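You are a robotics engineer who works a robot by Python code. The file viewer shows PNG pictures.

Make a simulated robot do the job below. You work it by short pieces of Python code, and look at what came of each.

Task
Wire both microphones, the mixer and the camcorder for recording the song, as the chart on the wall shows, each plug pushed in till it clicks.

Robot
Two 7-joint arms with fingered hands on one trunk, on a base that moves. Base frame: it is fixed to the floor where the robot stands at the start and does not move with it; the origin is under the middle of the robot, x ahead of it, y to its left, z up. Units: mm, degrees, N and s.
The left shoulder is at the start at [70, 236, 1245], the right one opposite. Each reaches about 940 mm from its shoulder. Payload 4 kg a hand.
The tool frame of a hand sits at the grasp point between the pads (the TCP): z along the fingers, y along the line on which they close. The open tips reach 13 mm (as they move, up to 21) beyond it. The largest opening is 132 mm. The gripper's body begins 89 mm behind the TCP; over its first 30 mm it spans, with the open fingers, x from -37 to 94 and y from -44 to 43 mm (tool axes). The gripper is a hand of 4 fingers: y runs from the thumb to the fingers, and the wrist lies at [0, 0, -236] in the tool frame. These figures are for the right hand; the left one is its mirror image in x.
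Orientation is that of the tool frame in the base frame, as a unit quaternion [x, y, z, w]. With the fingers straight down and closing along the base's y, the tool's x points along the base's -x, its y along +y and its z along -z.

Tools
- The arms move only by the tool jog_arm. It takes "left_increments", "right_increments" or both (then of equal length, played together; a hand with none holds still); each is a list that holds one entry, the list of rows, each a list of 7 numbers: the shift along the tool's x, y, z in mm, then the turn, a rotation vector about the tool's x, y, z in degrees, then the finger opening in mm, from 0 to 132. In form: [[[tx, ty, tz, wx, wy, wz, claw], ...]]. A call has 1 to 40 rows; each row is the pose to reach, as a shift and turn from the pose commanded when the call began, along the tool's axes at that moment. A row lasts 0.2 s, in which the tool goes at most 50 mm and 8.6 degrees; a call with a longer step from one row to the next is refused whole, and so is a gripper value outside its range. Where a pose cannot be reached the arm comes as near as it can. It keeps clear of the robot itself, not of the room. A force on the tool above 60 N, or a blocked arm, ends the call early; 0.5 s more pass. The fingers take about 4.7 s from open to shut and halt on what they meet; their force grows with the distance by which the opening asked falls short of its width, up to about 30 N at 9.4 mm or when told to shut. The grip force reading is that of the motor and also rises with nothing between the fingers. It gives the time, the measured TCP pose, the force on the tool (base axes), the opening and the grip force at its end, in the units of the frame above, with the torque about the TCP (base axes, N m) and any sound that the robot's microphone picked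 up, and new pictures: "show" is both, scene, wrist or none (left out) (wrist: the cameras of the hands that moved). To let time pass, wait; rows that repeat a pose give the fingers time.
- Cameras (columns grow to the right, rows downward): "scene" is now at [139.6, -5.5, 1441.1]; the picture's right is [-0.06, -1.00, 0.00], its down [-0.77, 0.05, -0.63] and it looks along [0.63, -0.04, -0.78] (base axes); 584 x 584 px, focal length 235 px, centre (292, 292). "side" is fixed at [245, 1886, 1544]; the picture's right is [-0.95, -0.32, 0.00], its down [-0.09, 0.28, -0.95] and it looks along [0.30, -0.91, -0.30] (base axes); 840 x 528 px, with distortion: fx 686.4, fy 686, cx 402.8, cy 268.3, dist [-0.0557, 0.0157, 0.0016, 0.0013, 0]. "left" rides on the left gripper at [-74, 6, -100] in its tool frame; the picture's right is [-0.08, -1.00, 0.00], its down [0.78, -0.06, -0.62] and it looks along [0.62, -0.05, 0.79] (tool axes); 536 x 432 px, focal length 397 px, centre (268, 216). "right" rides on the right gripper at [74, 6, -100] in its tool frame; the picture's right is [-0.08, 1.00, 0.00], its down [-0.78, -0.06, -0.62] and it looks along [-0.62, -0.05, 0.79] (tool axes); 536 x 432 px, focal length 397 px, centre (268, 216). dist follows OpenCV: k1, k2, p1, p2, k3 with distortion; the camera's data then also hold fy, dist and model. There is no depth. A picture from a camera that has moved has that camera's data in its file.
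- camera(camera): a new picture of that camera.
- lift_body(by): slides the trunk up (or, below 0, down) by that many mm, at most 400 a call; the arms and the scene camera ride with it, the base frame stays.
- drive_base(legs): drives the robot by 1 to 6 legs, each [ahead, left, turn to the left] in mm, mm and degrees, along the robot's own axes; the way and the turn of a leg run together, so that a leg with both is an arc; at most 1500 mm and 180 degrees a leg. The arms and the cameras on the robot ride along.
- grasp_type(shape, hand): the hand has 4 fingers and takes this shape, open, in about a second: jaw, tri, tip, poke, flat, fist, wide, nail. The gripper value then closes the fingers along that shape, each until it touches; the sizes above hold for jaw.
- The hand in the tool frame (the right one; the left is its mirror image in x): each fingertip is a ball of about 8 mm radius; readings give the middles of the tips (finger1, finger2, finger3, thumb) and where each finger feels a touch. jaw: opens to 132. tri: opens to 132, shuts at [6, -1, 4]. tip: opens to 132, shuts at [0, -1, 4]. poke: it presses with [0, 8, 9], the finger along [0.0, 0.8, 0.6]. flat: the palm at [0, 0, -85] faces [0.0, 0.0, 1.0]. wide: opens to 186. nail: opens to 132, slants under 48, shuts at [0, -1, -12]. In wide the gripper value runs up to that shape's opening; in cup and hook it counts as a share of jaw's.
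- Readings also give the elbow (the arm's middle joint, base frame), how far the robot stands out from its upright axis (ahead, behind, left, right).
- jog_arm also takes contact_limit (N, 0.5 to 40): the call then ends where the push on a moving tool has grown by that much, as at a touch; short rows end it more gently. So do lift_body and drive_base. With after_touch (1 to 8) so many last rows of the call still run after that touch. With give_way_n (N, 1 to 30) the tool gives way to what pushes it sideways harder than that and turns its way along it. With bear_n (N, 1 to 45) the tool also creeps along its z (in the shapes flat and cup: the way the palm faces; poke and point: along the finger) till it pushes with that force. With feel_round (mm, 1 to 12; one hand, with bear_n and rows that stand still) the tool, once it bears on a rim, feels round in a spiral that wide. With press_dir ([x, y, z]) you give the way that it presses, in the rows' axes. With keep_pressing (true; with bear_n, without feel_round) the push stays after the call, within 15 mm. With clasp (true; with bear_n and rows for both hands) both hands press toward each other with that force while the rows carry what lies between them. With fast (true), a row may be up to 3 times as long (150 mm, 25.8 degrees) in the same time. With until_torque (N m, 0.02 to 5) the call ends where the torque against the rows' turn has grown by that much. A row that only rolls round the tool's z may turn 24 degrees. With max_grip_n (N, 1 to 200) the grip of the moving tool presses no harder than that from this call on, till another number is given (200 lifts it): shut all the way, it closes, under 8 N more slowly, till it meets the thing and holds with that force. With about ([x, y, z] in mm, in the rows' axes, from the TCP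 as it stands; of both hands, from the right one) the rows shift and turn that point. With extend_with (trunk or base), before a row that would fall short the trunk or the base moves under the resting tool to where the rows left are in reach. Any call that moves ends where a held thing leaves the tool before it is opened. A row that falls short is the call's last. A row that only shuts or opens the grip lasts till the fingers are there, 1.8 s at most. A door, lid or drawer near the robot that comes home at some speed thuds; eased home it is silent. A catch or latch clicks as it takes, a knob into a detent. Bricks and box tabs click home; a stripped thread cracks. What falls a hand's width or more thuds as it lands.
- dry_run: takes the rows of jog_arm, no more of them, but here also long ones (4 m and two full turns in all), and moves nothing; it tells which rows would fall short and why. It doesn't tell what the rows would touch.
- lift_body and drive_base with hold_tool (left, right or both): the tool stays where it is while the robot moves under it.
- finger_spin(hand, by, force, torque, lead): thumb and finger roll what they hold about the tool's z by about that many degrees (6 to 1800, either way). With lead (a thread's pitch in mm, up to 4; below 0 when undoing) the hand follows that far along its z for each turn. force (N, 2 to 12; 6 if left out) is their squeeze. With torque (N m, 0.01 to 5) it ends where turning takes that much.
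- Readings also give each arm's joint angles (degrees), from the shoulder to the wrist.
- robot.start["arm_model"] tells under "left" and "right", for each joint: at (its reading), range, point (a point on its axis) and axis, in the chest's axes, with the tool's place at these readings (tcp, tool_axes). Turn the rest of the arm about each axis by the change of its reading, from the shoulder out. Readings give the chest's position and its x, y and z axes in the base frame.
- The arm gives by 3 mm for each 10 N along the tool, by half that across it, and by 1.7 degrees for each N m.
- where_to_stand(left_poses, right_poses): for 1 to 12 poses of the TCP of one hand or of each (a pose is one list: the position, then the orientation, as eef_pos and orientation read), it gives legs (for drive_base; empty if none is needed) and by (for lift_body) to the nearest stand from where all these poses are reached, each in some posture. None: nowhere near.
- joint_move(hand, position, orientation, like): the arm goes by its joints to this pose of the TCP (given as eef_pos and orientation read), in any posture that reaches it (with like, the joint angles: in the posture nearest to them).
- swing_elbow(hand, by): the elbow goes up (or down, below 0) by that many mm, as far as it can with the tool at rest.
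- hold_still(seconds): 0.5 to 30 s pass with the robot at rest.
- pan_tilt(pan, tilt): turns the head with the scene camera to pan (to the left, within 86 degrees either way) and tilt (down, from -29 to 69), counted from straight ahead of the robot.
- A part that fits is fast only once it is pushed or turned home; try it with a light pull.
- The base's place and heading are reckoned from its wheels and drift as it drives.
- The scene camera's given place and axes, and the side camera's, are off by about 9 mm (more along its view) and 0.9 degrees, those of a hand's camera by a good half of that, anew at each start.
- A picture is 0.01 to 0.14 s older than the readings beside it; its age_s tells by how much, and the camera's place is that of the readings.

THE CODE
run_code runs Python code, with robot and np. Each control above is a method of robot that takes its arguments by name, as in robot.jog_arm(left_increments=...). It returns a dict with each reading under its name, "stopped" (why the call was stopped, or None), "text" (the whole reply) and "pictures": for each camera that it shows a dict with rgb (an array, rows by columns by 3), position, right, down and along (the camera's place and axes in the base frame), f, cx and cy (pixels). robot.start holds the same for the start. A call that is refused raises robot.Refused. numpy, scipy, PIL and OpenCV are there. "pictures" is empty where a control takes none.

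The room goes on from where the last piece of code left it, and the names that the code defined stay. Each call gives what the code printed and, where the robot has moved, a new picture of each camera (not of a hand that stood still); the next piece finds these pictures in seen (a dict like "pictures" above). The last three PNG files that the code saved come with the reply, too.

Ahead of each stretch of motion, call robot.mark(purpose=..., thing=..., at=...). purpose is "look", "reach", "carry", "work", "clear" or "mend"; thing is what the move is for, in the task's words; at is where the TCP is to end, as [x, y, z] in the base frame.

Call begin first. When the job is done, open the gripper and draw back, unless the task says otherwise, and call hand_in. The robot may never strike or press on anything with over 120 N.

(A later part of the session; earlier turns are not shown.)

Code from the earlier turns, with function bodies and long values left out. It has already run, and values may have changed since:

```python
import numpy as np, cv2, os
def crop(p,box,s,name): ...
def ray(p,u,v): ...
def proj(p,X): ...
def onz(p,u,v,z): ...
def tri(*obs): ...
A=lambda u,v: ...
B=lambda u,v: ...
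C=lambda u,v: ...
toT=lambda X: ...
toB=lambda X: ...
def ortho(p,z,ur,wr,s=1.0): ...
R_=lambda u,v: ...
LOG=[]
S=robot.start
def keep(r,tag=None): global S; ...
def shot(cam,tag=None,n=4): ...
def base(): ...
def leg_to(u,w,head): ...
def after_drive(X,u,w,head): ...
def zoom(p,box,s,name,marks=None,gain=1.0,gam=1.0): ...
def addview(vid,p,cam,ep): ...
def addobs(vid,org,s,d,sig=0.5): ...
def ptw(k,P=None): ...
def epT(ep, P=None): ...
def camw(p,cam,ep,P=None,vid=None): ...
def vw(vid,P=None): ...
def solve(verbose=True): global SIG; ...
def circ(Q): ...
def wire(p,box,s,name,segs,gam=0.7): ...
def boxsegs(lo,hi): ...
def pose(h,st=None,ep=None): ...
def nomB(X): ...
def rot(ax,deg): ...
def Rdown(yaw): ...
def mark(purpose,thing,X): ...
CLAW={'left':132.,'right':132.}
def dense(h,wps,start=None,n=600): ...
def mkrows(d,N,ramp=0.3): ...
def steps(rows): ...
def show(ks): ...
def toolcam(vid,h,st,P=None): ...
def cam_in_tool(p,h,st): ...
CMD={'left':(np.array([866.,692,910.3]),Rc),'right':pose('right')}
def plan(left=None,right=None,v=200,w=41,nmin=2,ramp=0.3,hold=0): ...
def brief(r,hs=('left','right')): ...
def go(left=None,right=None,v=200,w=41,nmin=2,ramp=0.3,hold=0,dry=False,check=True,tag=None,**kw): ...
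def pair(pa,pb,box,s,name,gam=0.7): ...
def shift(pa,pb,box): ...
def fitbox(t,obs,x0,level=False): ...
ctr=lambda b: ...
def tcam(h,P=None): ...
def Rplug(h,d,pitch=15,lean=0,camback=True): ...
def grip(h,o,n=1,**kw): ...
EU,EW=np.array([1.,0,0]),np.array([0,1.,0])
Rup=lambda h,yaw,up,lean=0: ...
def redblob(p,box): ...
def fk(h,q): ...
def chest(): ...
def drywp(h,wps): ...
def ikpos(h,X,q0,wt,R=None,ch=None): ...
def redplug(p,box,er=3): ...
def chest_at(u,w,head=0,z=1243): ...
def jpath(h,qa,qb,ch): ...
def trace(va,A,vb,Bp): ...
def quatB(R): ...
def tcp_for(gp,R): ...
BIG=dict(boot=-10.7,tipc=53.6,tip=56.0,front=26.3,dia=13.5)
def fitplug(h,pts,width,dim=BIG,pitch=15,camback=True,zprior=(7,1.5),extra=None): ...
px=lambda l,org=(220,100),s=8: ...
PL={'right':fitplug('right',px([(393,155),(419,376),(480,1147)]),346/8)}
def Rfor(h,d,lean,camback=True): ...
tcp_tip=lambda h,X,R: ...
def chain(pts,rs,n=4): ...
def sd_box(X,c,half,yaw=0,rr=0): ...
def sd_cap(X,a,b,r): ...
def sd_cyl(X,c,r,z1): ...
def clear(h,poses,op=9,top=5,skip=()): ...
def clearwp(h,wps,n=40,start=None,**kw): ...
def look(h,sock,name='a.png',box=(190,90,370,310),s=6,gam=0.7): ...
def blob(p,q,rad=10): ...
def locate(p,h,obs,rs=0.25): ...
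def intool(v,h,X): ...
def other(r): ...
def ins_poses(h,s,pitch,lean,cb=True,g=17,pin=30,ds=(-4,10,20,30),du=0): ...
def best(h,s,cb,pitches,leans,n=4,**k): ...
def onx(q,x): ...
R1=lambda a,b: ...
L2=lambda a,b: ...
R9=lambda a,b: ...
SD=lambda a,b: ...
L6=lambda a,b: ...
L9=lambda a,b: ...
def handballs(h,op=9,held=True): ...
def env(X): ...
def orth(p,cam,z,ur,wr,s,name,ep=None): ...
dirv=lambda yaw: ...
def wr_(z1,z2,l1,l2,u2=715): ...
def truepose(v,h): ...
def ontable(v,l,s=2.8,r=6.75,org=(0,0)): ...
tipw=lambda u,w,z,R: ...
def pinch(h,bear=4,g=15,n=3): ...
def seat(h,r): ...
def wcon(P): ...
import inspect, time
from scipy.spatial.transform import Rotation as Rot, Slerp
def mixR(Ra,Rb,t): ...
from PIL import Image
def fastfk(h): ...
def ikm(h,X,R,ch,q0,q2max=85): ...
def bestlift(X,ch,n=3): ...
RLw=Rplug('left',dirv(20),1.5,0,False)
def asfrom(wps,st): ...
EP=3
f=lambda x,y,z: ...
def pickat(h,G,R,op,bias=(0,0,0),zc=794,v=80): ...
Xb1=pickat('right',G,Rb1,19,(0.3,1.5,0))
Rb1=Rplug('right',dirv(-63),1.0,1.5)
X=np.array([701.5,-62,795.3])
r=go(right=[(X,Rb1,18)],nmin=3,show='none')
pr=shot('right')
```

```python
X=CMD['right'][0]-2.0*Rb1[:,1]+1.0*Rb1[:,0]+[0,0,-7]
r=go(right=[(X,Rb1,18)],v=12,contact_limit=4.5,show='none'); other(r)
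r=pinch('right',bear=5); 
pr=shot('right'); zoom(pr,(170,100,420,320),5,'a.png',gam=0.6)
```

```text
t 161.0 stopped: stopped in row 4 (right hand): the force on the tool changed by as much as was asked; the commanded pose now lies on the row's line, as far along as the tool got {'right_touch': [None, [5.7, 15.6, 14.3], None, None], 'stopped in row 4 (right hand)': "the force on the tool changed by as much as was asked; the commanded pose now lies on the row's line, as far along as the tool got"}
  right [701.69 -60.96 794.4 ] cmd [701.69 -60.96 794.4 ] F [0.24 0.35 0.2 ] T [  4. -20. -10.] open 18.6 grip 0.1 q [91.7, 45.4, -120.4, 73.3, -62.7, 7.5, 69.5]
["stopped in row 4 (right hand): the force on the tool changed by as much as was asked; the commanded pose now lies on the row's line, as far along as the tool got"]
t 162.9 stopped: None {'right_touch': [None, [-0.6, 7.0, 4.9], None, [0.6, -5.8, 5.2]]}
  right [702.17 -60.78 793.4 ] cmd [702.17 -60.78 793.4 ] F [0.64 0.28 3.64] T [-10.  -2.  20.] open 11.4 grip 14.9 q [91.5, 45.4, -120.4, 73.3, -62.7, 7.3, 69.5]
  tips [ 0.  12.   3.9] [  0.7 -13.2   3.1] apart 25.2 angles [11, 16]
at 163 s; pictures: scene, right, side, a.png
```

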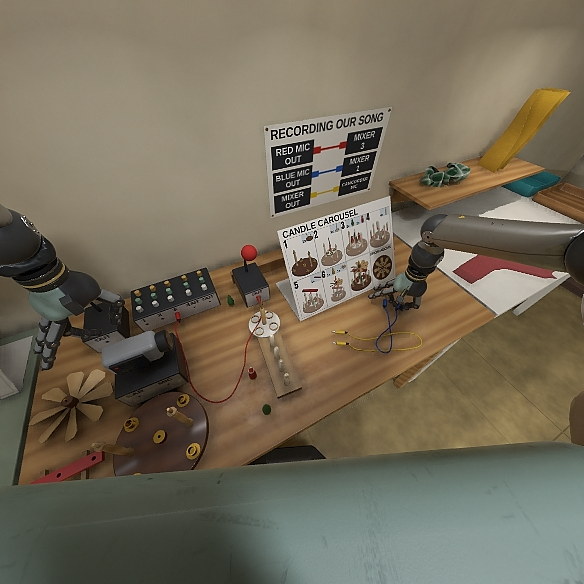

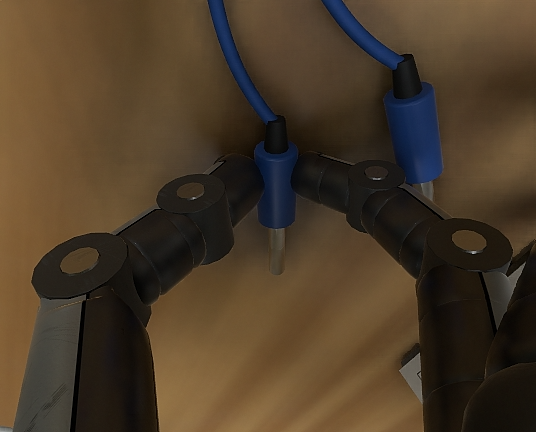

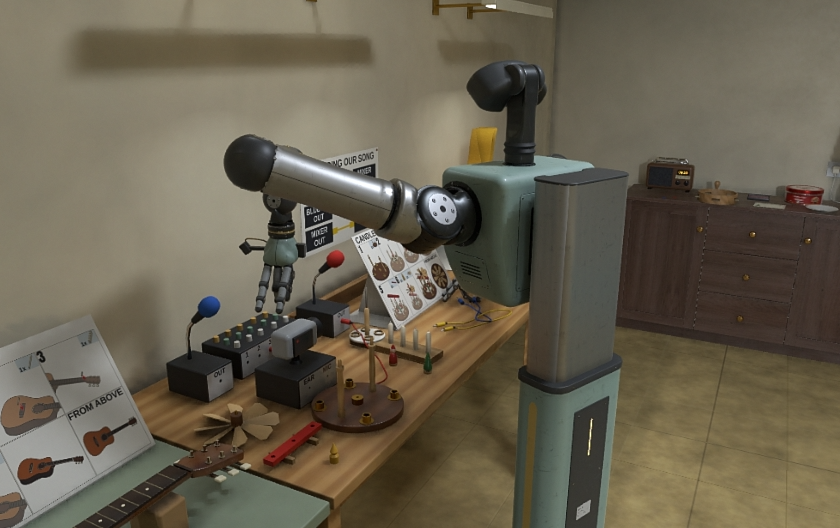

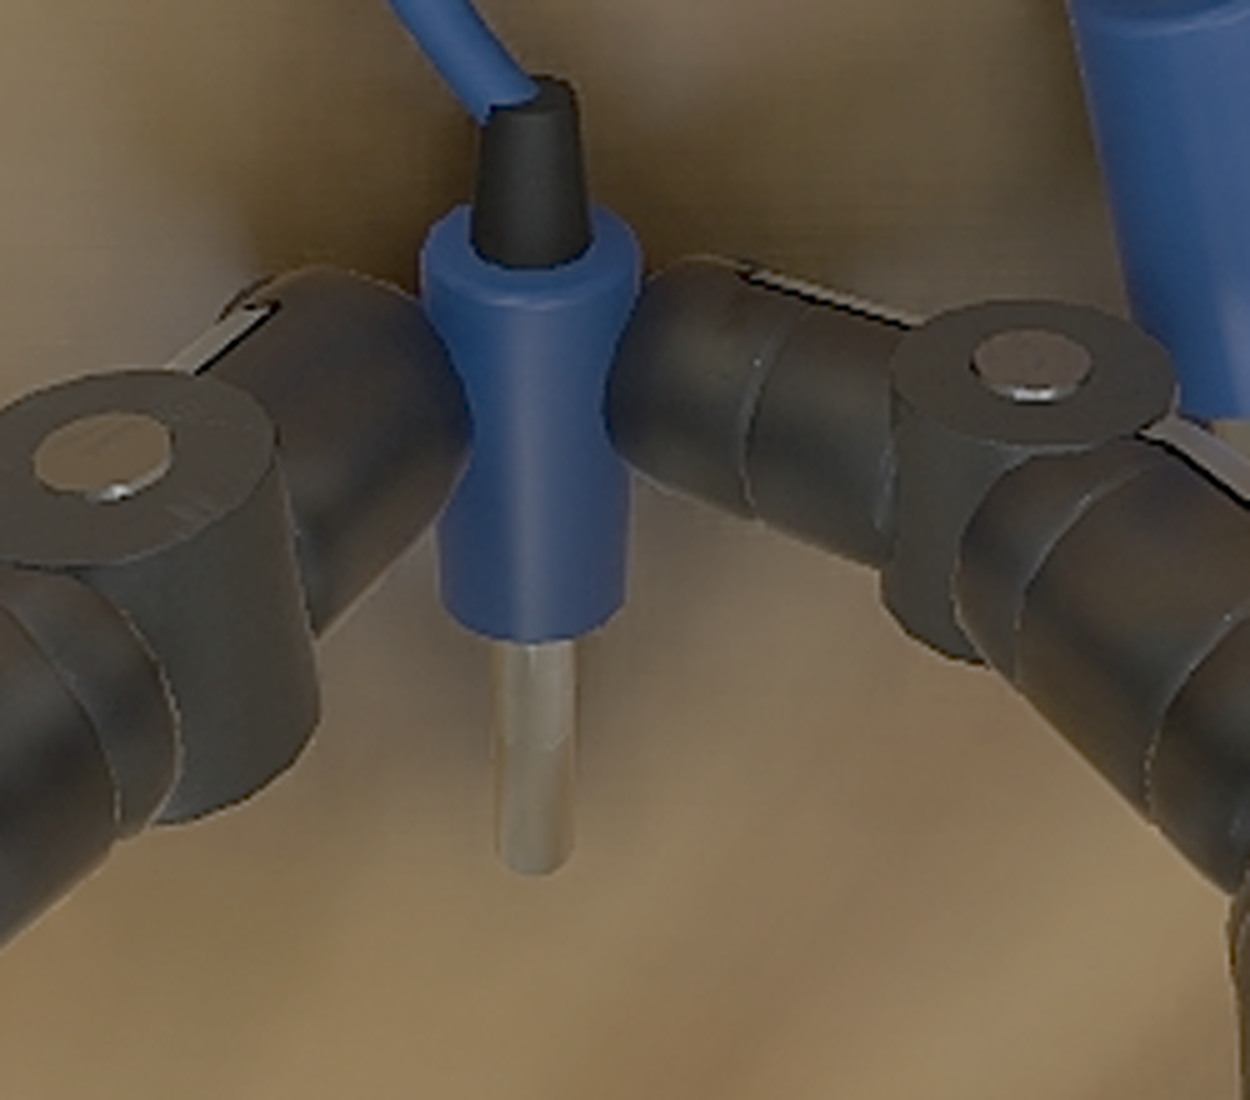

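```python
wps=[(np.array([694,-52,840.]),Rb1,0),(np.array([665,10,970.]),Rplug('right',dirv(-50),0,-14),0),(np.array([650,65,1110.]),Rplug('right',dirv(-33),0,-34),0),(np.array([655,110,1280.]),Rplug('right',dirv(-10),0,-58),0)]
print(clearwp('right',wps,top=3)); print([int(ikm('right',p,R,chest(),[120,55,-115,100,-55,40,60],q2max=80)[0]) for p,R,o in wps])
mark('carry','blue lead',wps[-1][0])
r=go(right=wps,v=170,show='none'); other(r)
ps=shot('scene'); zoom(ps,(290,130,584,400),4,'a.png',gam=0.8)
pd=shot('side'); zoom(pd,(380,100,620,360),4,'b.png',gam=0.7)
```

```text
[(-2.0, 'table', 'finger', 0), (15.4, 'sign', 'side-1', 0), (317.5, 'disc', 'side+1', 10)]
[20, 18, 16, 11]
t 168.0 stopped: None {'right_touch': [None, [0.3, 6.0, 4.7], None, [-0.2, -7.2, 5.1]]}
  right [ 653.99  110.29 1280.4 ] cmd [ 655.  110. 1280.] F [-0.04  0.2   0.3 ] T [18. 13.  0.] open 11.3 grip 14.9 q [147.7, 55.9, -135.2, 86.4, -69.8, 85.5, 31.1]
[]
at 169 s; pictures: scene, right, side, a.png, b.png
```

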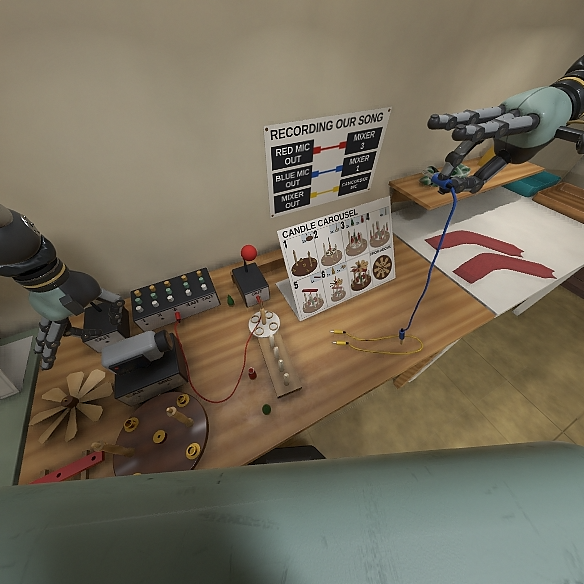

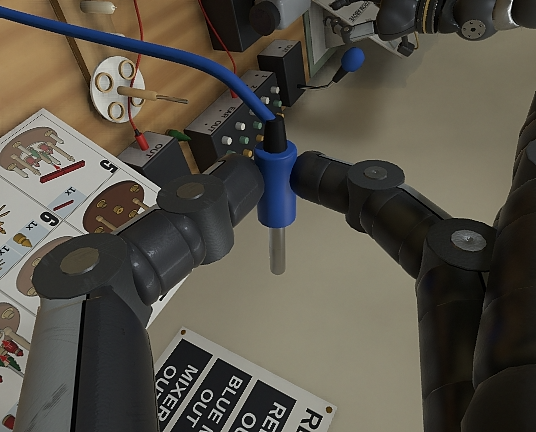

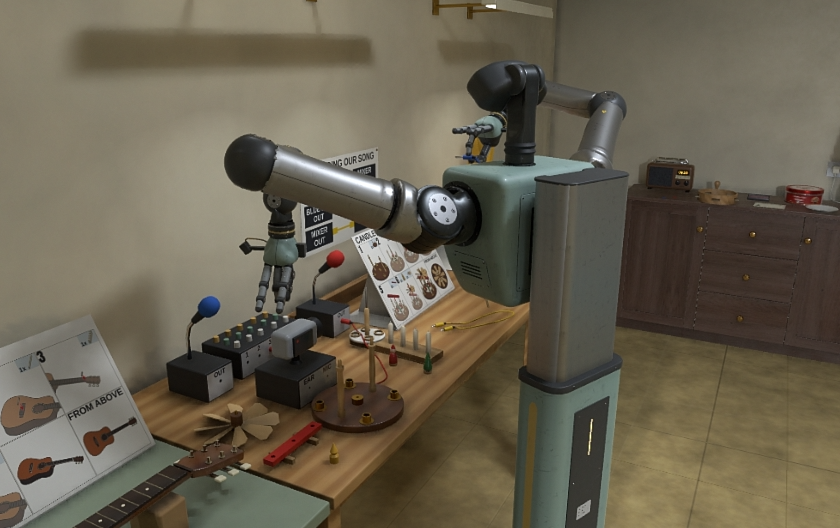

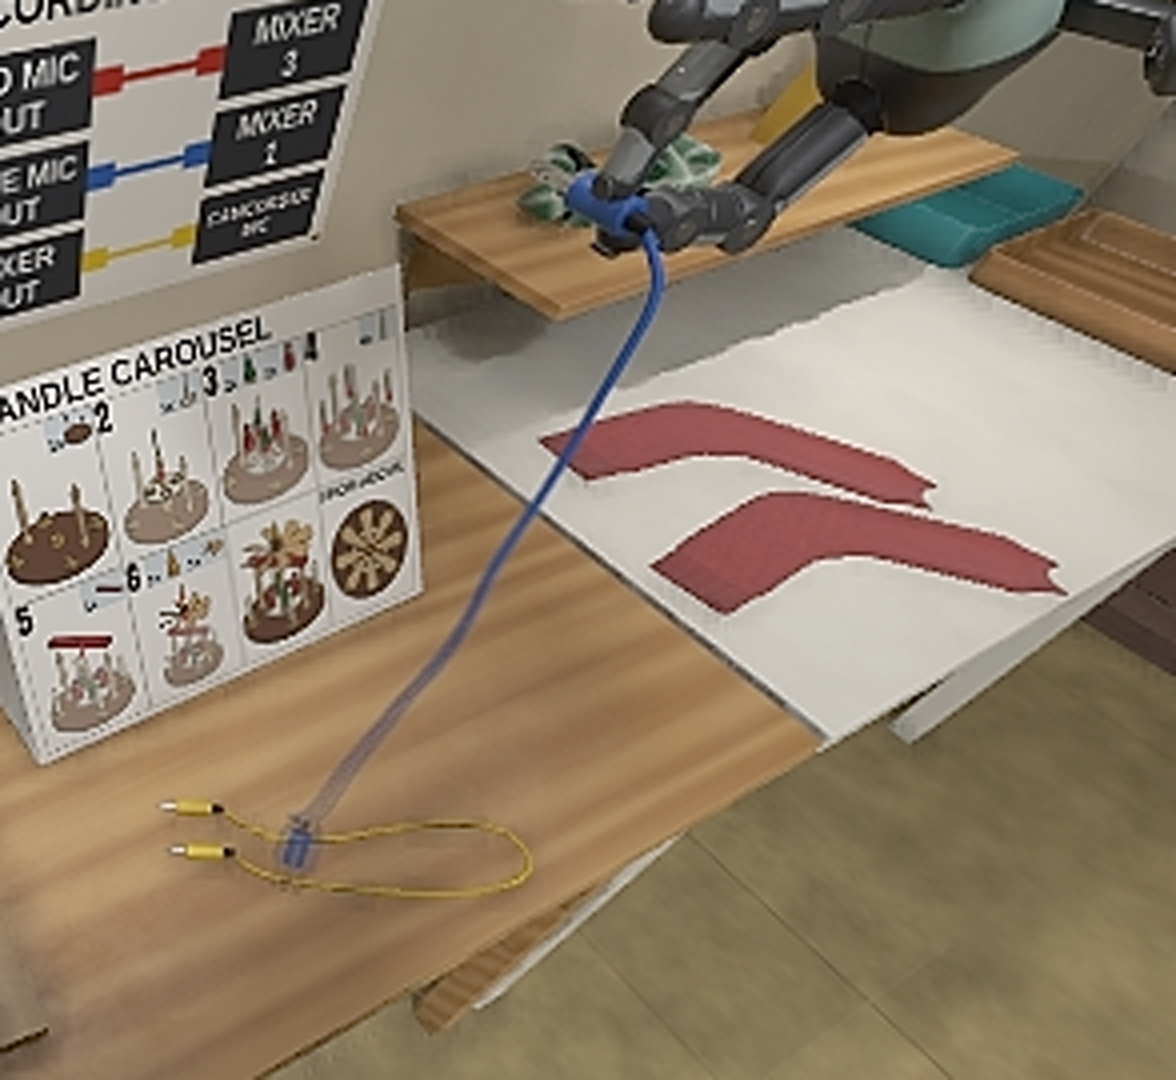

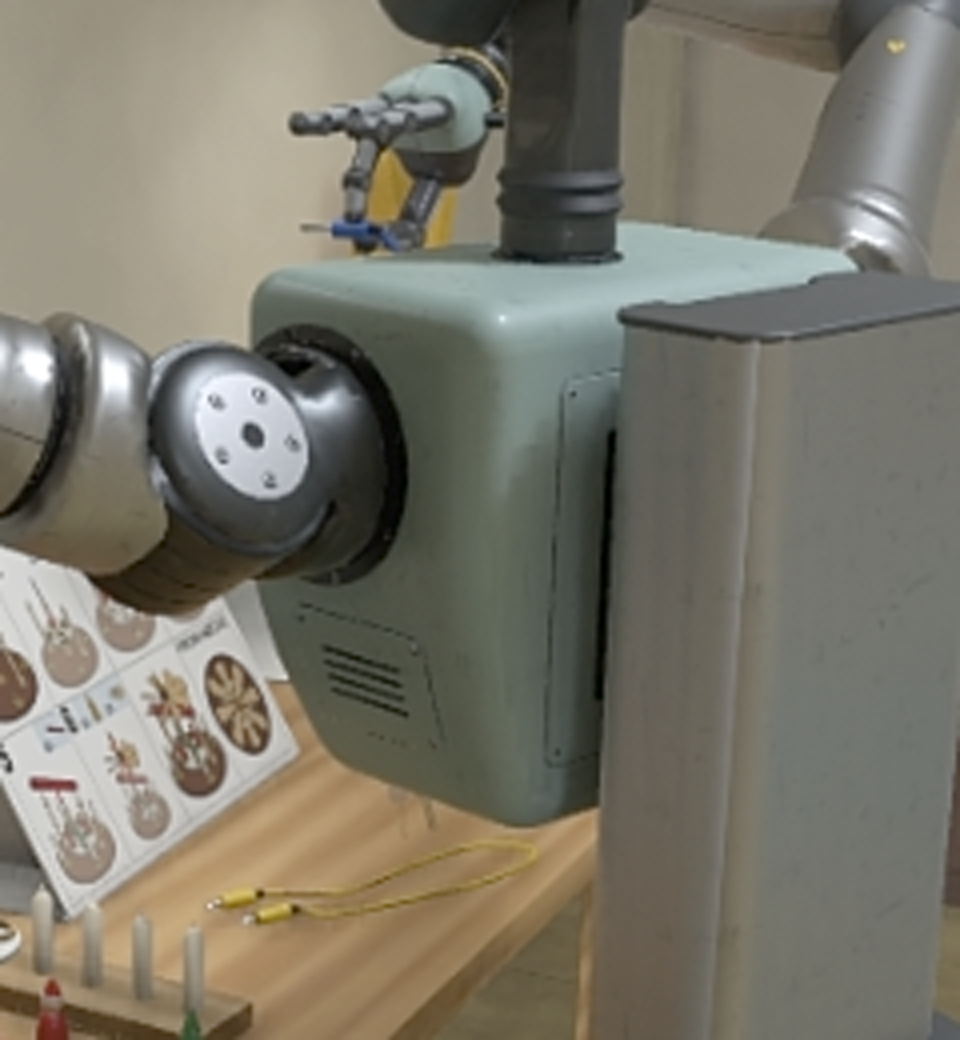

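```python
vs=camw(pd,'side',EP)
for z in(800,820,840,860): print(z,onz(vs,487.5,306.5,z),onz(vs,481,308,z))
ims=[];
for i in range(6):
    a=shot('scene',n=1); b=shot('side',n=1); print(S.get('time'),end=' ')
    ims.append(np.concatenate([a['rgb'][290:380,330:430],b['rgb'][250:340,430:530]],0))
Image.fromarray(np.concatenate(ims,1)).resize((1800,540),Image.BICUBIC).save('a.png')
print(S['left_elbow'],pose('left')[0])
```

```text
800 [620.89   3.61 800.  ] [634.01  25.36 800.  ]
820 [602.29  54.73 820.  ] [615.05  75.9  820.  ]
840 [583.68 105.86 840.  ] [596.09 126.44 840.  ]
860 [565.08 156.98 860.  ] [577.13 176.98 860.  ]
None None None None None None [854.6, 829.4, 1370.3] [ 852.18  719.22 1015.7 ]
at 172 s; pictures: a.png
```

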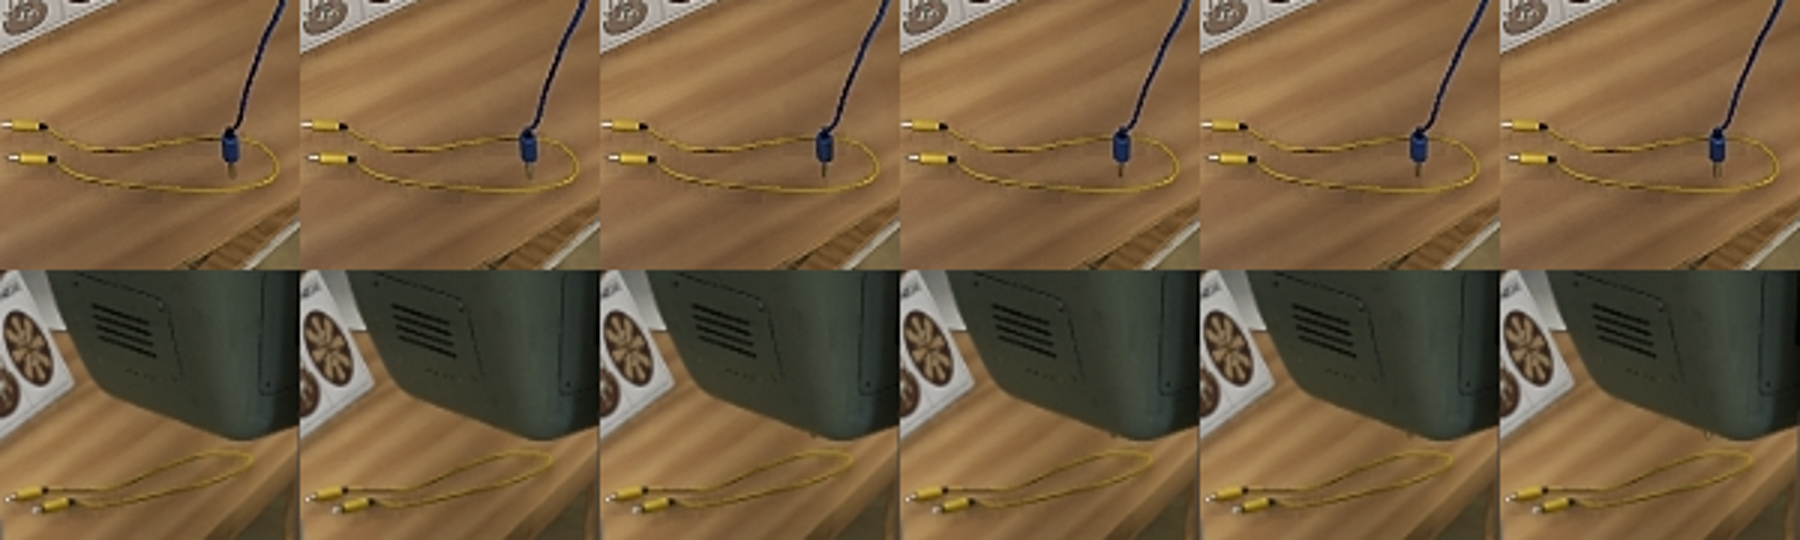

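```python
print([k for k in S if 'time' in k or k=='t'])
def trackb(n,box,col='b',dt=0.0):
    out=[]
    for i in range(n):
        r=robot.camera(camera='scene'); p=r['pictures']['scene']; a=p['rgb'][box[1]:box[3],box[0]:box[2]].astype(float)
        m=np.clip(a[...,2]-a[...,0],0,None) if col=='b' else np.clip(a[...,1]-a[...,2]-60,0,None)
        import cv2
        m=cv2.GaussianBlur(m,(0,0),2); y,x=np.unravel_index(m.argmax(),m.shape)
        out.append((r.get('t',r.get('time_s')),x+box[0],y+box[1])); time.sleep(dt)
    return out,r
o_,r=trackb(24,(320,290,450,390),dt=0.08); print(list(r)[:6]); v=camw(r['pictures']['scene'],'scene',EP)
for t,x,y in o_: print(t,onz(v,x,y,882).round(0))
```

```text
[]
['stopped', 'text', 'taken', 'pictures']
None [603. 129. 882.]
None [605. 127. 882.]
None [607. 125. 882.]
None [605. 127. 882.]
None [605. 127. 882.]
None [606. 129. 882.]
None [606. 129. 882.]
None [606. 129. 882.]
None [604. 131. 882.]
None [605. 134. 882.]
None [605. 134. 882.]
None [605. 134. 882.]
None [605. 134. 882.]
None [605. 134. 882.]
None [605. 134. 882.]
None [605. 134. 882.]
None [605. 134. 882.]
None [605. 134. 882.]
None [605. 134. 882.]
None [605. 134. 882.]
None [605. 134. 882.]
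None [605. 134. 882.]
None [605. 134. 882.]
None [605. 134. 882.]
at 175 s; pictures: none, as the robot has not moved
```

```python
def shaped(h,wps,v,T=1.35,w=35):
    P=np.array([CMD[h][0]]+[np.array(x[0],float) for x in wps]); Rs=Rot.from_matrix([CMD[h][1]]+[x[1] for x in wps])
    d=np.maximum(np.linalg.norm(np.diff(P,axis=0),axis=1)/v,np.degrees((Rs[1:]*Rs[:-1].inv()).magnitude())/w); tk=np.r_[0,np.cumsum(d)]
    n=int(np.ceil((tk[-1]+T)/0.2)); tk*=(n*0.2-T)/tk[-1]; sl=Slerp(tk,Rs); out=[]
    for i in range(1,n+1):
        ts=np.clip(i*0.2-np.linspace(0,T,28),0,tk[-1])
        out.append((np.array([np.interp(ts,tk,P[:,j]).mean() for j in range(3)]),sl(ts).mean().as_matrix()))
    return out
def gorows(h,poses,op,dry=False,**kw):
    p0,R0=CMD[h]
    rows=[[*map(float,R0.T@(p-p0)),*map(float,Rot.from_matrix(R0.T@R).as_rotvec(degrees=True)),float(op)] for p,R in poses]
    a={h+'_increments':[rows]}; t=robot.dry_run(**a)['text']
    ok='every row is in reach' in t
    if dry or not ok: print(len(rows),[l for l in t.split('\n') if 'reach' in l or 'short' in l])
    if dry: return
    if not ok: raise RuntimeError('short')
    r=robot.jog_arm(**a,show='none',**kw); keep(r); CLAW[h]=op
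    CMD[h]=poses[-1] if r['stopped'] is None else pose(h); brief(r,(h,)); other(r); return r
Rc=Rplug('right',EU,3,-55)
wps=[(np.array([700,270,1368.]),Rplug('right',dirv(-3),2,-58)),(np.array([760,500,1368.]),Rc),(np.array([880,515,1335.]),Rc),(np.array([972,506,1275.]),Rplug('right',EU,8,-50))]
ps_=shaped('right',wps,165); print(np.array([p for p,R in ps_])[::3].round(0)-[38,0,466]); gorows('right',ps_,0,dry=True)
print([int(ikm('right',p,R,chest(),[120,55,-115,100,-55,40,60],q2max=80)[0]) for p,R in wps])
```

```text
[[618. 112. 815.]
 [626. 144. 833.]
 [645. 211. 867.]
 [669. 299. 894.]
 [694. 392. 902.]
 [734. 468. 896.]
 [803. 506. 876.]
 [882. 510. 840.]
 [925. 507. 815.]]
27 ['every row is in reach']
[37, 46, 32, 19]
at 175 s; pictures: scene, side
```

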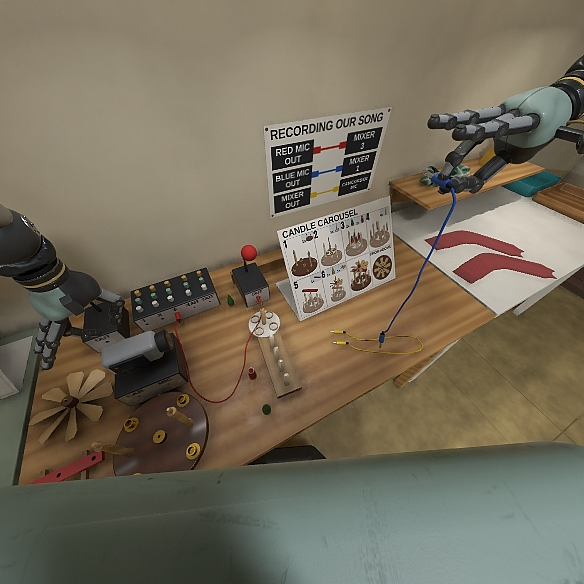

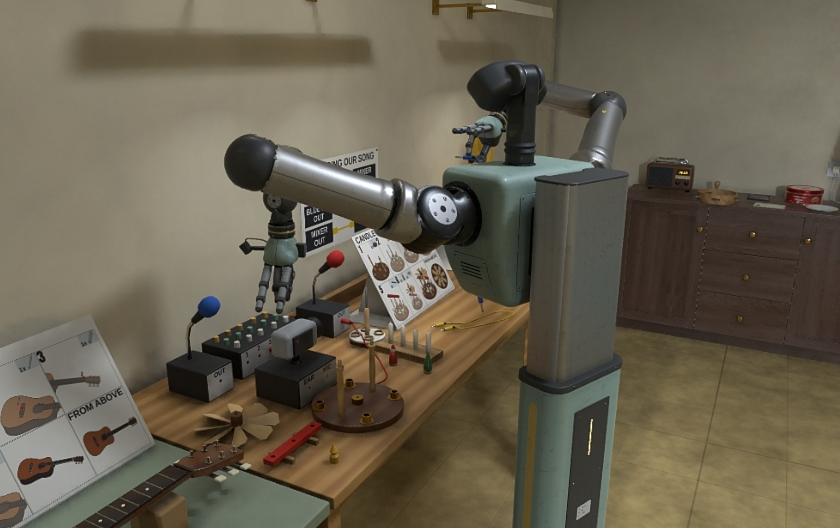

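```python
print(tri((camw(seen['scene'],'scene',EP),382,340),(camw(seen['side'],'side',EP),481,300)))
mark('carry','blue lead',wps[-1][0])
r=gorows('right',ps_,0)
ps=shot('scene',n=1); zoom(ps,(130,220,310,400),5,'a.png',gam=0.8)
pd=shot('side',n=1); zoom(pd,(240,260,400,400),6,'b.png',gam=0.7)
```

```text
(array([601.64, 122.48, 862.98]), array([3., 3.]))
t 181.7 stopped: None {'right_touch': [None, [-0.2, 6.1, 4.8], None, [-0.1, -7.0, 5.0]]}
  right [ 972.08  503.77 1274.6 ] cmd [ 972.  506. 1275.] F [ 1.08  0.19 -0.7 ] T [51. -1. 40.] open 11.0 grip 14.7 q [118.0, -5.5, -104.5, 42.5, -39.5, 65.2, 71.6]
[]
at 182 s; pictures: scene, right, side, a.png, b.png
```

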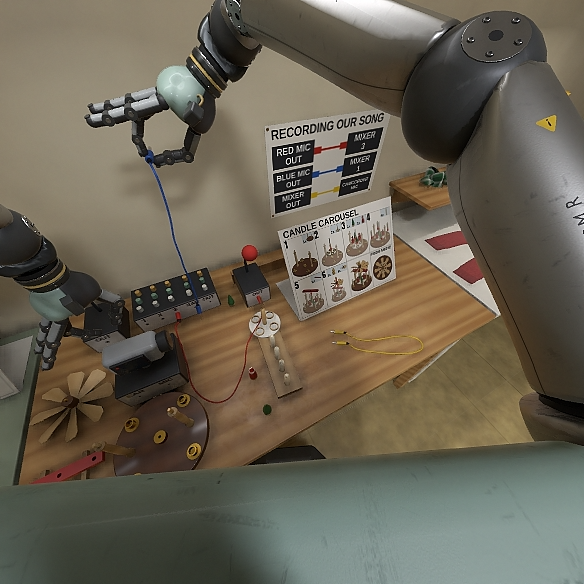

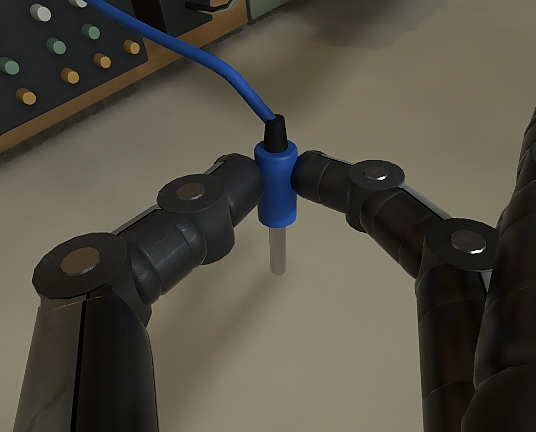

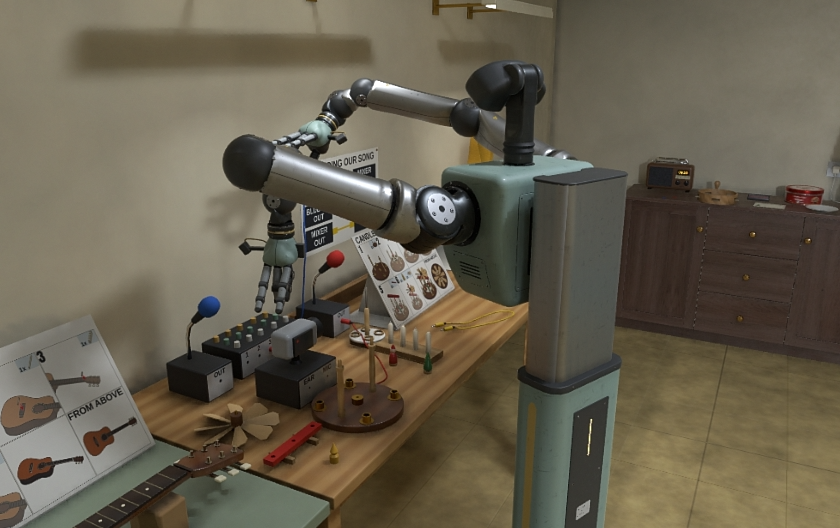

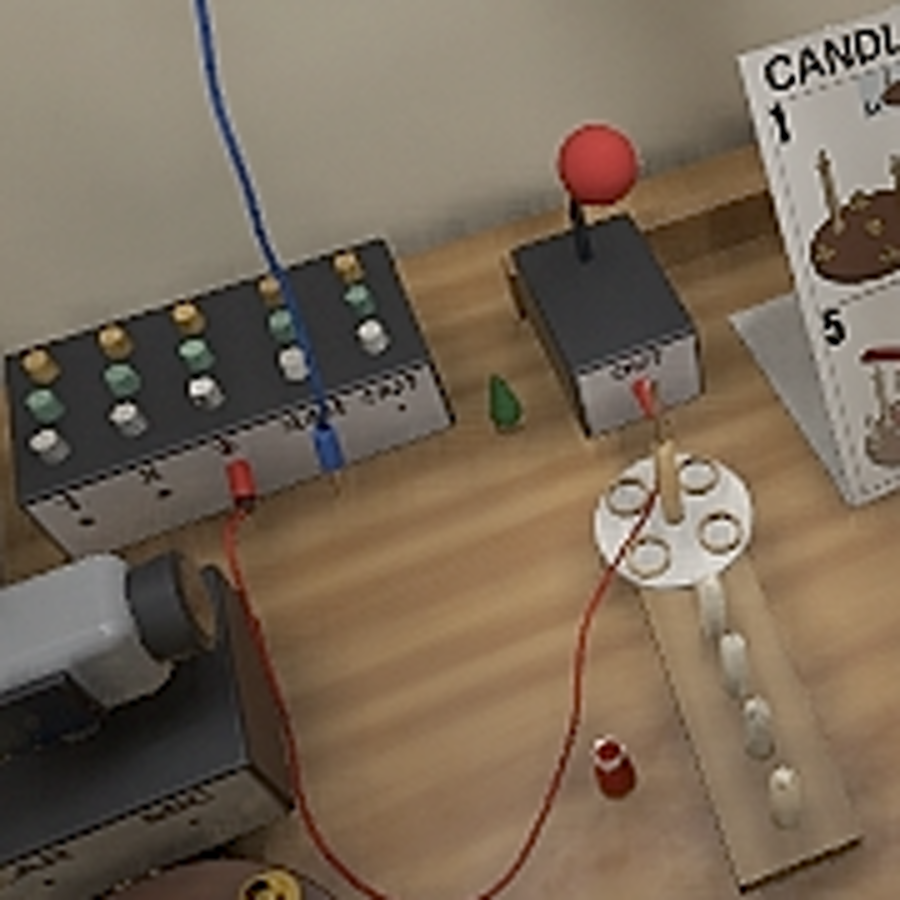

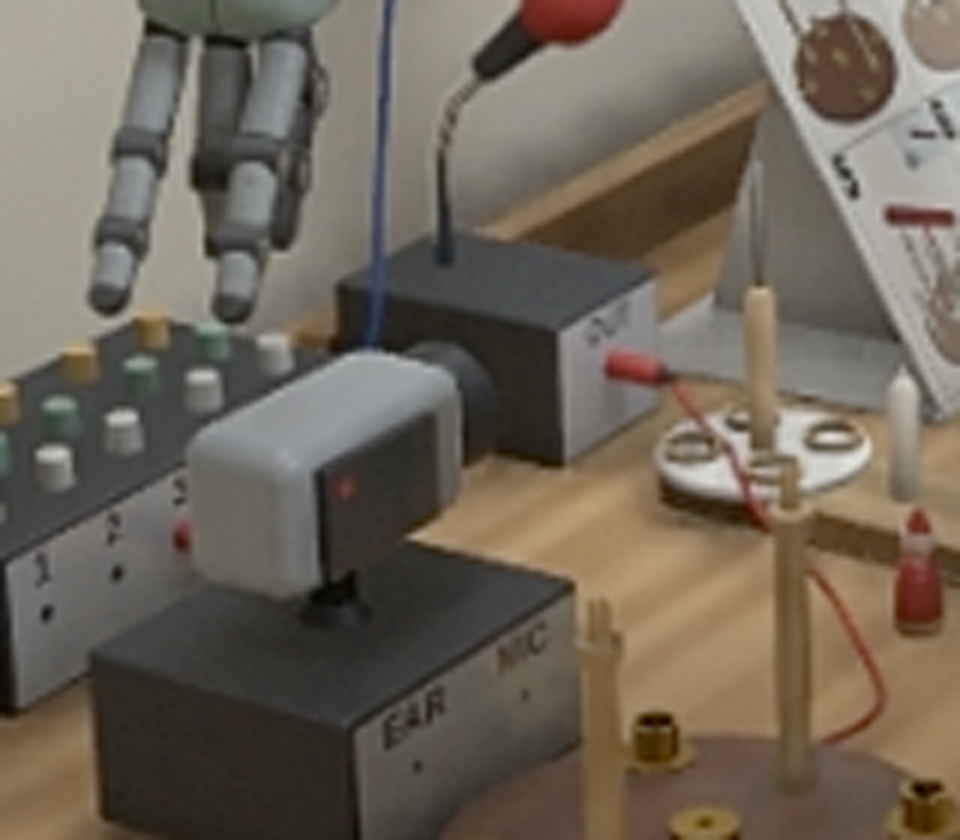

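```python
o_,r=trackb(16,(170,290,240,340),dt=0.1); v=camw(r['pictures']['scene'],'scene',EP)
print(np.array([onz(v,x,y,855).round(0) for t,x,y in o_]).T)
pr=shot('right'); zoom(pr,(220,100,340,290),7,'a.png',gam=0.55)
```

```text
[[936. 936. 936. 935. 935. 935. 935. 939. 939. 939. 939. 939. 939. 939. 939. 939.]
 [519. 519. 519. 516. 516. 516. 516. 515. 515. 515. 515. 515. 515. 515. 515. 515.]
 [855. 855. 855. 855. 855. 855. 855. 855. 855. 855. 855. 855. 855. 855. 855. 855.]]
at 186 s; pictures: a.png
```

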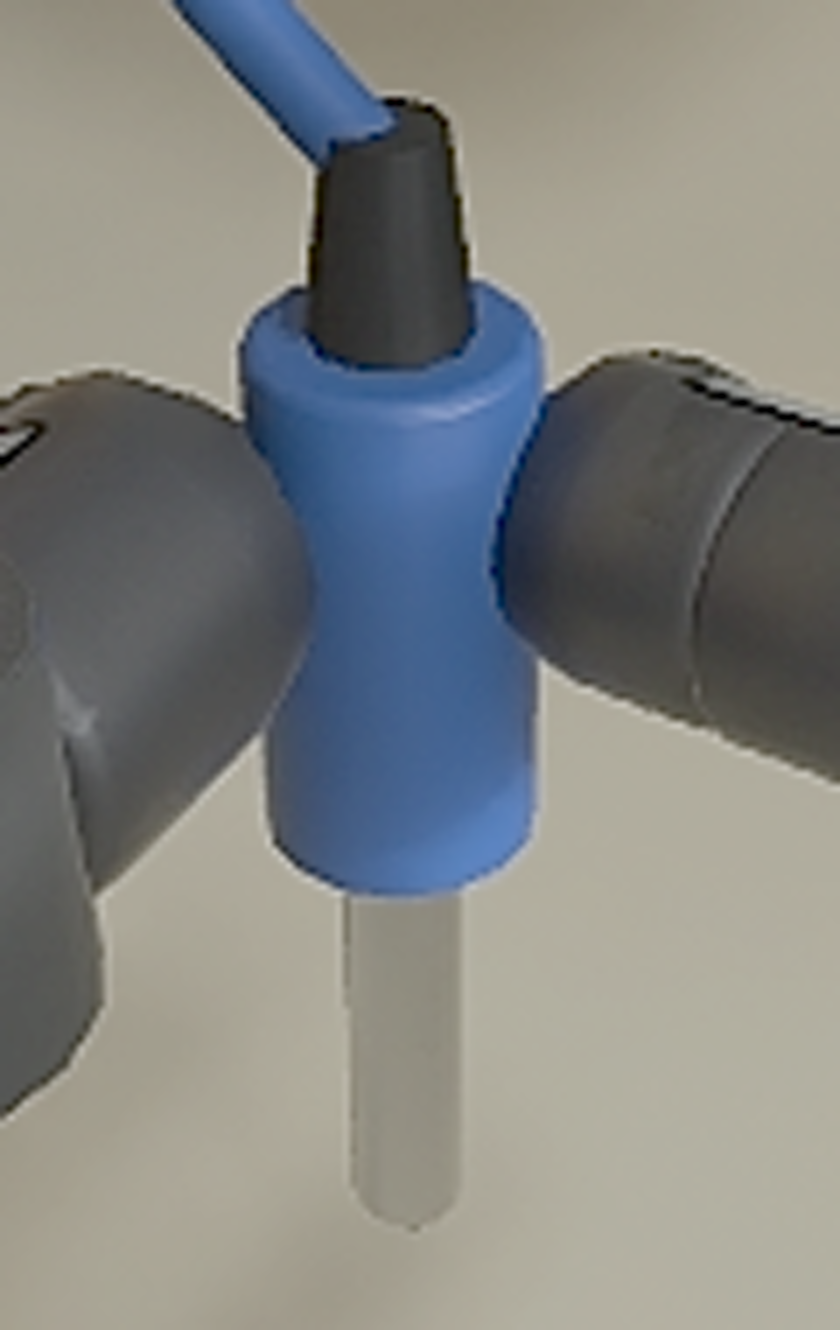

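```python
PL['right']=fitplug('right',px([(387,130),(391,342),(407,1178)],(220,100),7),305/7,BIG,5,True,(5,1.5)) or PL['right']
print(PL['right'])
Rh=Rplug('right',EU,6,-42)
wps=[(np.array([963,495,1247.]),CMD['right'][1]),(np.array([900,496,1222.]),Rplug('right',EU,7,-48)),(np.array([840,501,1175.]),Rplug('right',EU,7,-46)),(np.array([735,512,1090.]),Rh)]
ps_=shaped('right',wps,110,T=0.9)
mark('carry','blue lead',wps[-1][0])
r=gorows('right',ps_,0)
pr=shot('right'); zoom(pr,(0,0,536,432),2.8,'a.png',gam=0.6)
```

```text
rear [9.9  0.49 5.2 ] pitch,yaw [ 1.36 -3.08] grip from front 16.4 z at pinch 5.4 res [-0.04 -1.74  0.05  2.09 -0.   -0.31 -0.74  0.29 -0.73]
{'rear': array([9.9 , 0.49, 5.2 ]), 'd': array([-1.  , -0.05,  0.02]), 'tip': array([-46.  ,  -2.52,   6.54]), 'front': array([-16.35,  -0.93,   5.83]), 'dim': {'boot': -10.7, 'tipc': 53.6, 'tip': 56.0, 'front': 26.3, 'dia': 13.5}}
t 190.2 stopped: None {'right_touch': [None, [0.0, 7.4, 4.6], None, [0.0, -6.4, 4.6]]}
  right [ 734.99  512.87 1091.6 ] cmd [ 735.  512. 1090.] F [ 0.62  0.52 -0.3 ] T [20.  4. 10.] open 11.0 grip 15.2 q [106.6, 25.5, -94.8, 117.0, -40.8, 19.2, 84.3]
[]
at 190 s; pictures: scene, right, side, a.png
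```

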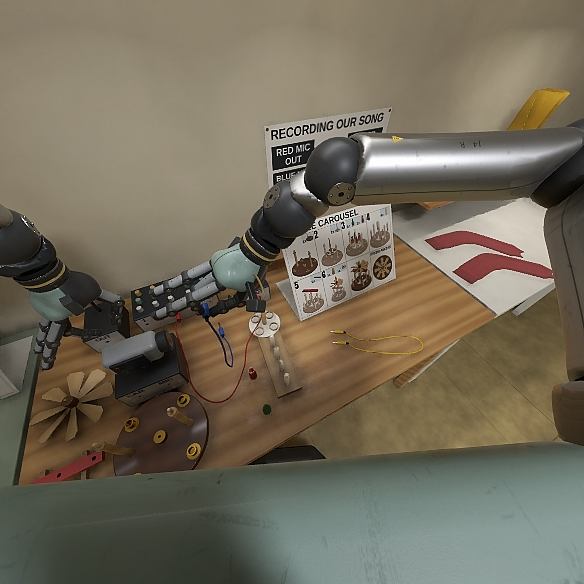

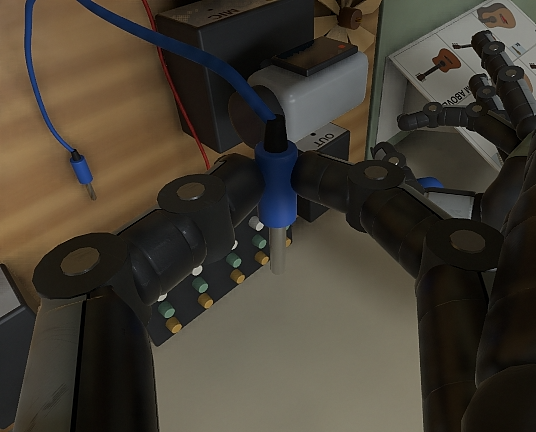

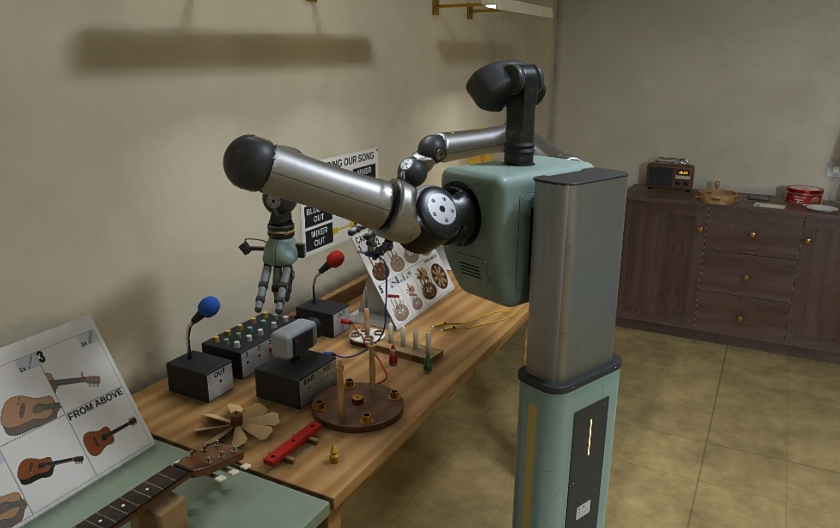

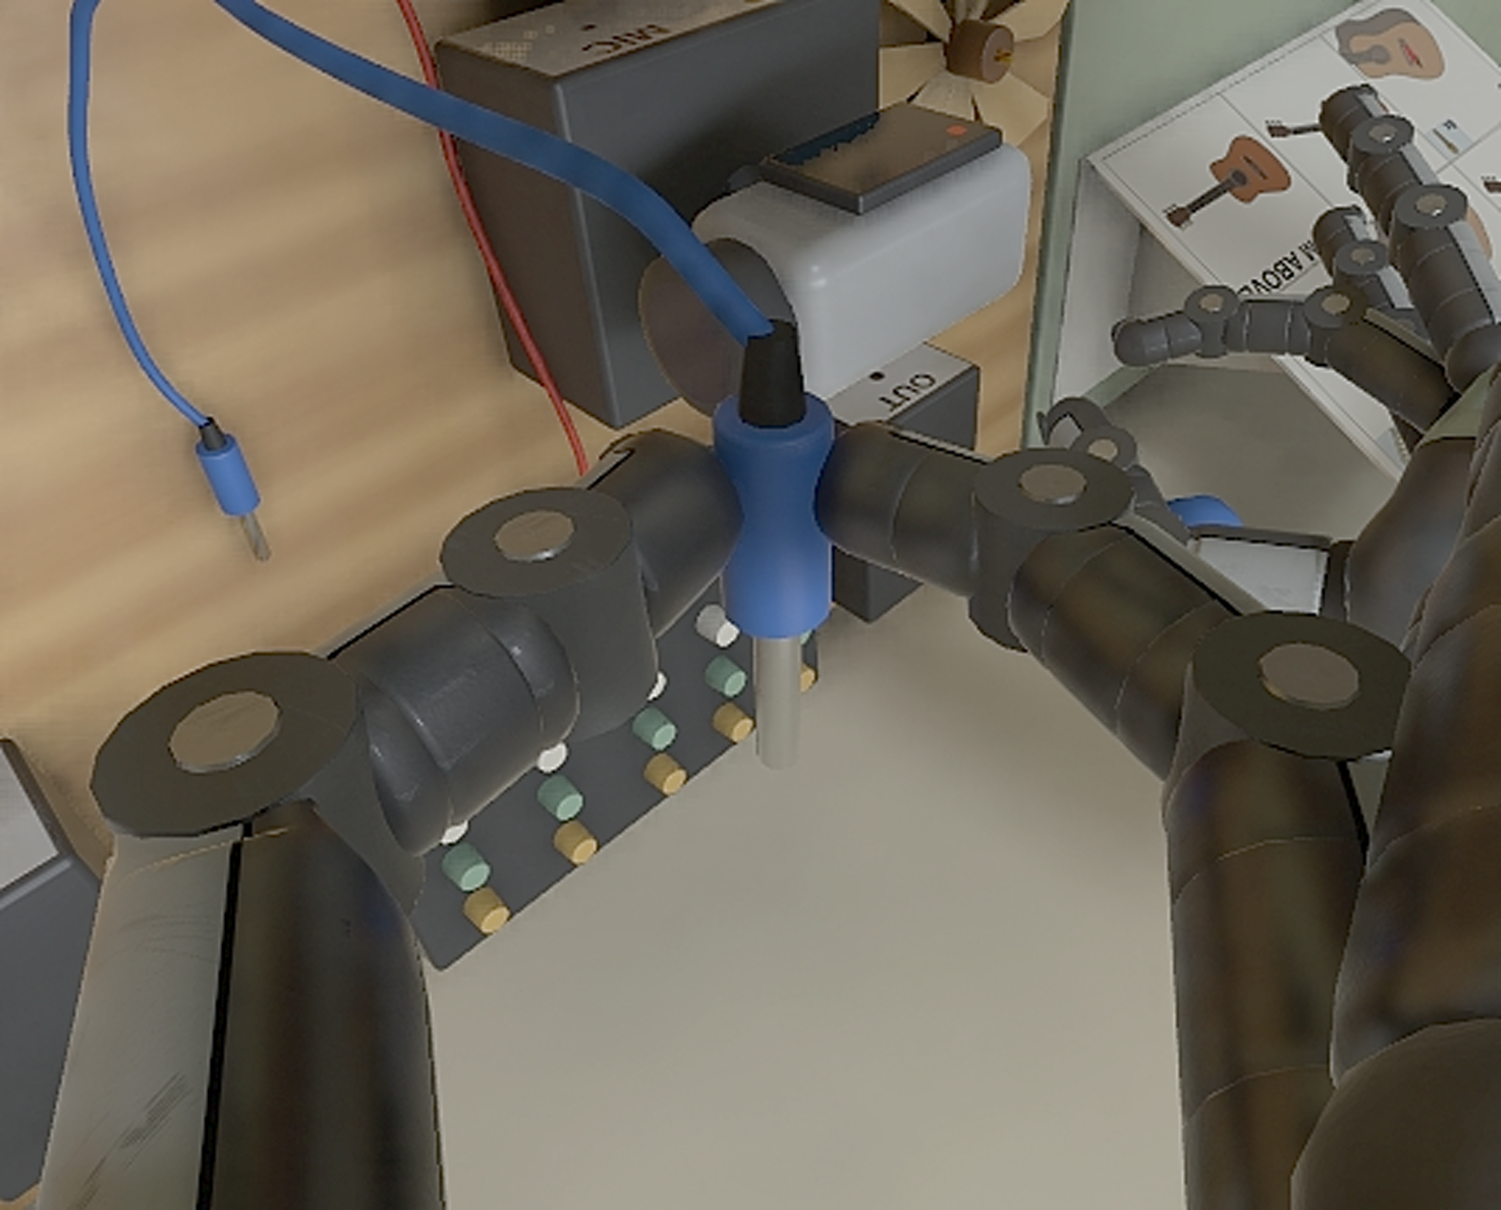

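```python
v=camw(pr,'right',EP)
o=ontable(v,[(207,423),(217,446),(261,554)])
G=o[0]+8.5*o[1]
Rp2=Rplug('left',o[1],2,1.0,False); print(Rp2)
wps=[(np.array([880,560,1000.]),mixR(RLw,Rp2,0.6),20),(np.array([G[0],G[1]+4,915]),Rp2,20),(np.array([G[0],G[1],838]),Rp2,20)]
print(clearwp('left',wps+[(np.array([G[0],G[1],794]),Rp2,20)],op=20,top=8)); print(drywp('left',wps))
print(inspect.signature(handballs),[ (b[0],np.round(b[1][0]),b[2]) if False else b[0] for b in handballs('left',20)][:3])
```

```text
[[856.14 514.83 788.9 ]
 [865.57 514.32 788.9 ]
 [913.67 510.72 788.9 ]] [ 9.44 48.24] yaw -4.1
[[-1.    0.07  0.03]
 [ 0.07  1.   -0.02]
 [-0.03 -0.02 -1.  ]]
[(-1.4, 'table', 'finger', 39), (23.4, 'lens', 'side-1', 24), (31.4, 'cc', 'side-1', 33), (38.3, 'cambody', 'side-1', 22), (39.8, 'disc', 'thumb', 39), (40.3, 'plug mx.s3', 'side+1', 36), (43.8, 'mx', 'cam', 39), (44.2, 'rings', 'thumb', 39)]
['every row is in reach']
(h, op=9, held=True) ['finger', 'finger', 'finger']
at 190 s; pictures: scene, side
```

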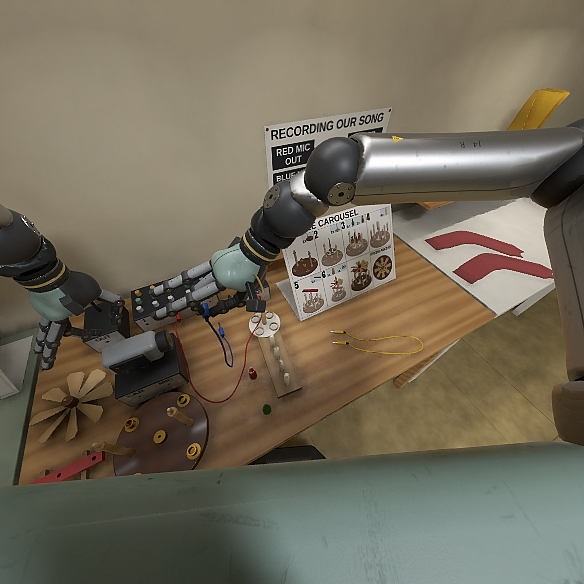

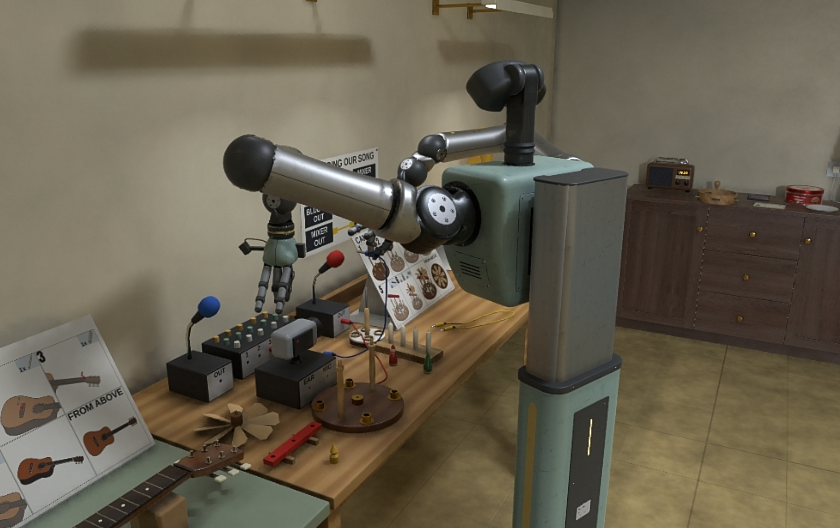

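```python
mark('reach','blue plug (other end)',np.array([G[0],G[1],794]))
prA=pr
r=go(left=wps,v=200,show='none'); other(r)
pl=shot('left'); zoom(pl,(0,0,536,432),2.8,'a.png',gam=0.6)
pr=shot('right'); zoom(pr,(30,110,150,230),8,'b.png',gam=0.6)
```

```text
t 193.5 stopped: None {'right_touch': [None, [0.3, 7.3, 4.6], None, [0.0, -6.8, 4.6]]}
  left [872.79 512.94 835.4 ] cmd [874.05 513.71 838.  ] F [-0.44 -0.38  0.8 ] T [  6.  21. -40.] open 21.2 grip 0.2 q [103.2, 32.4, -126.6, 103.7, -57.7, 2.2, -92.0]
[]
at 194 s; pictures: scene, left, side, a.png, b.png
```

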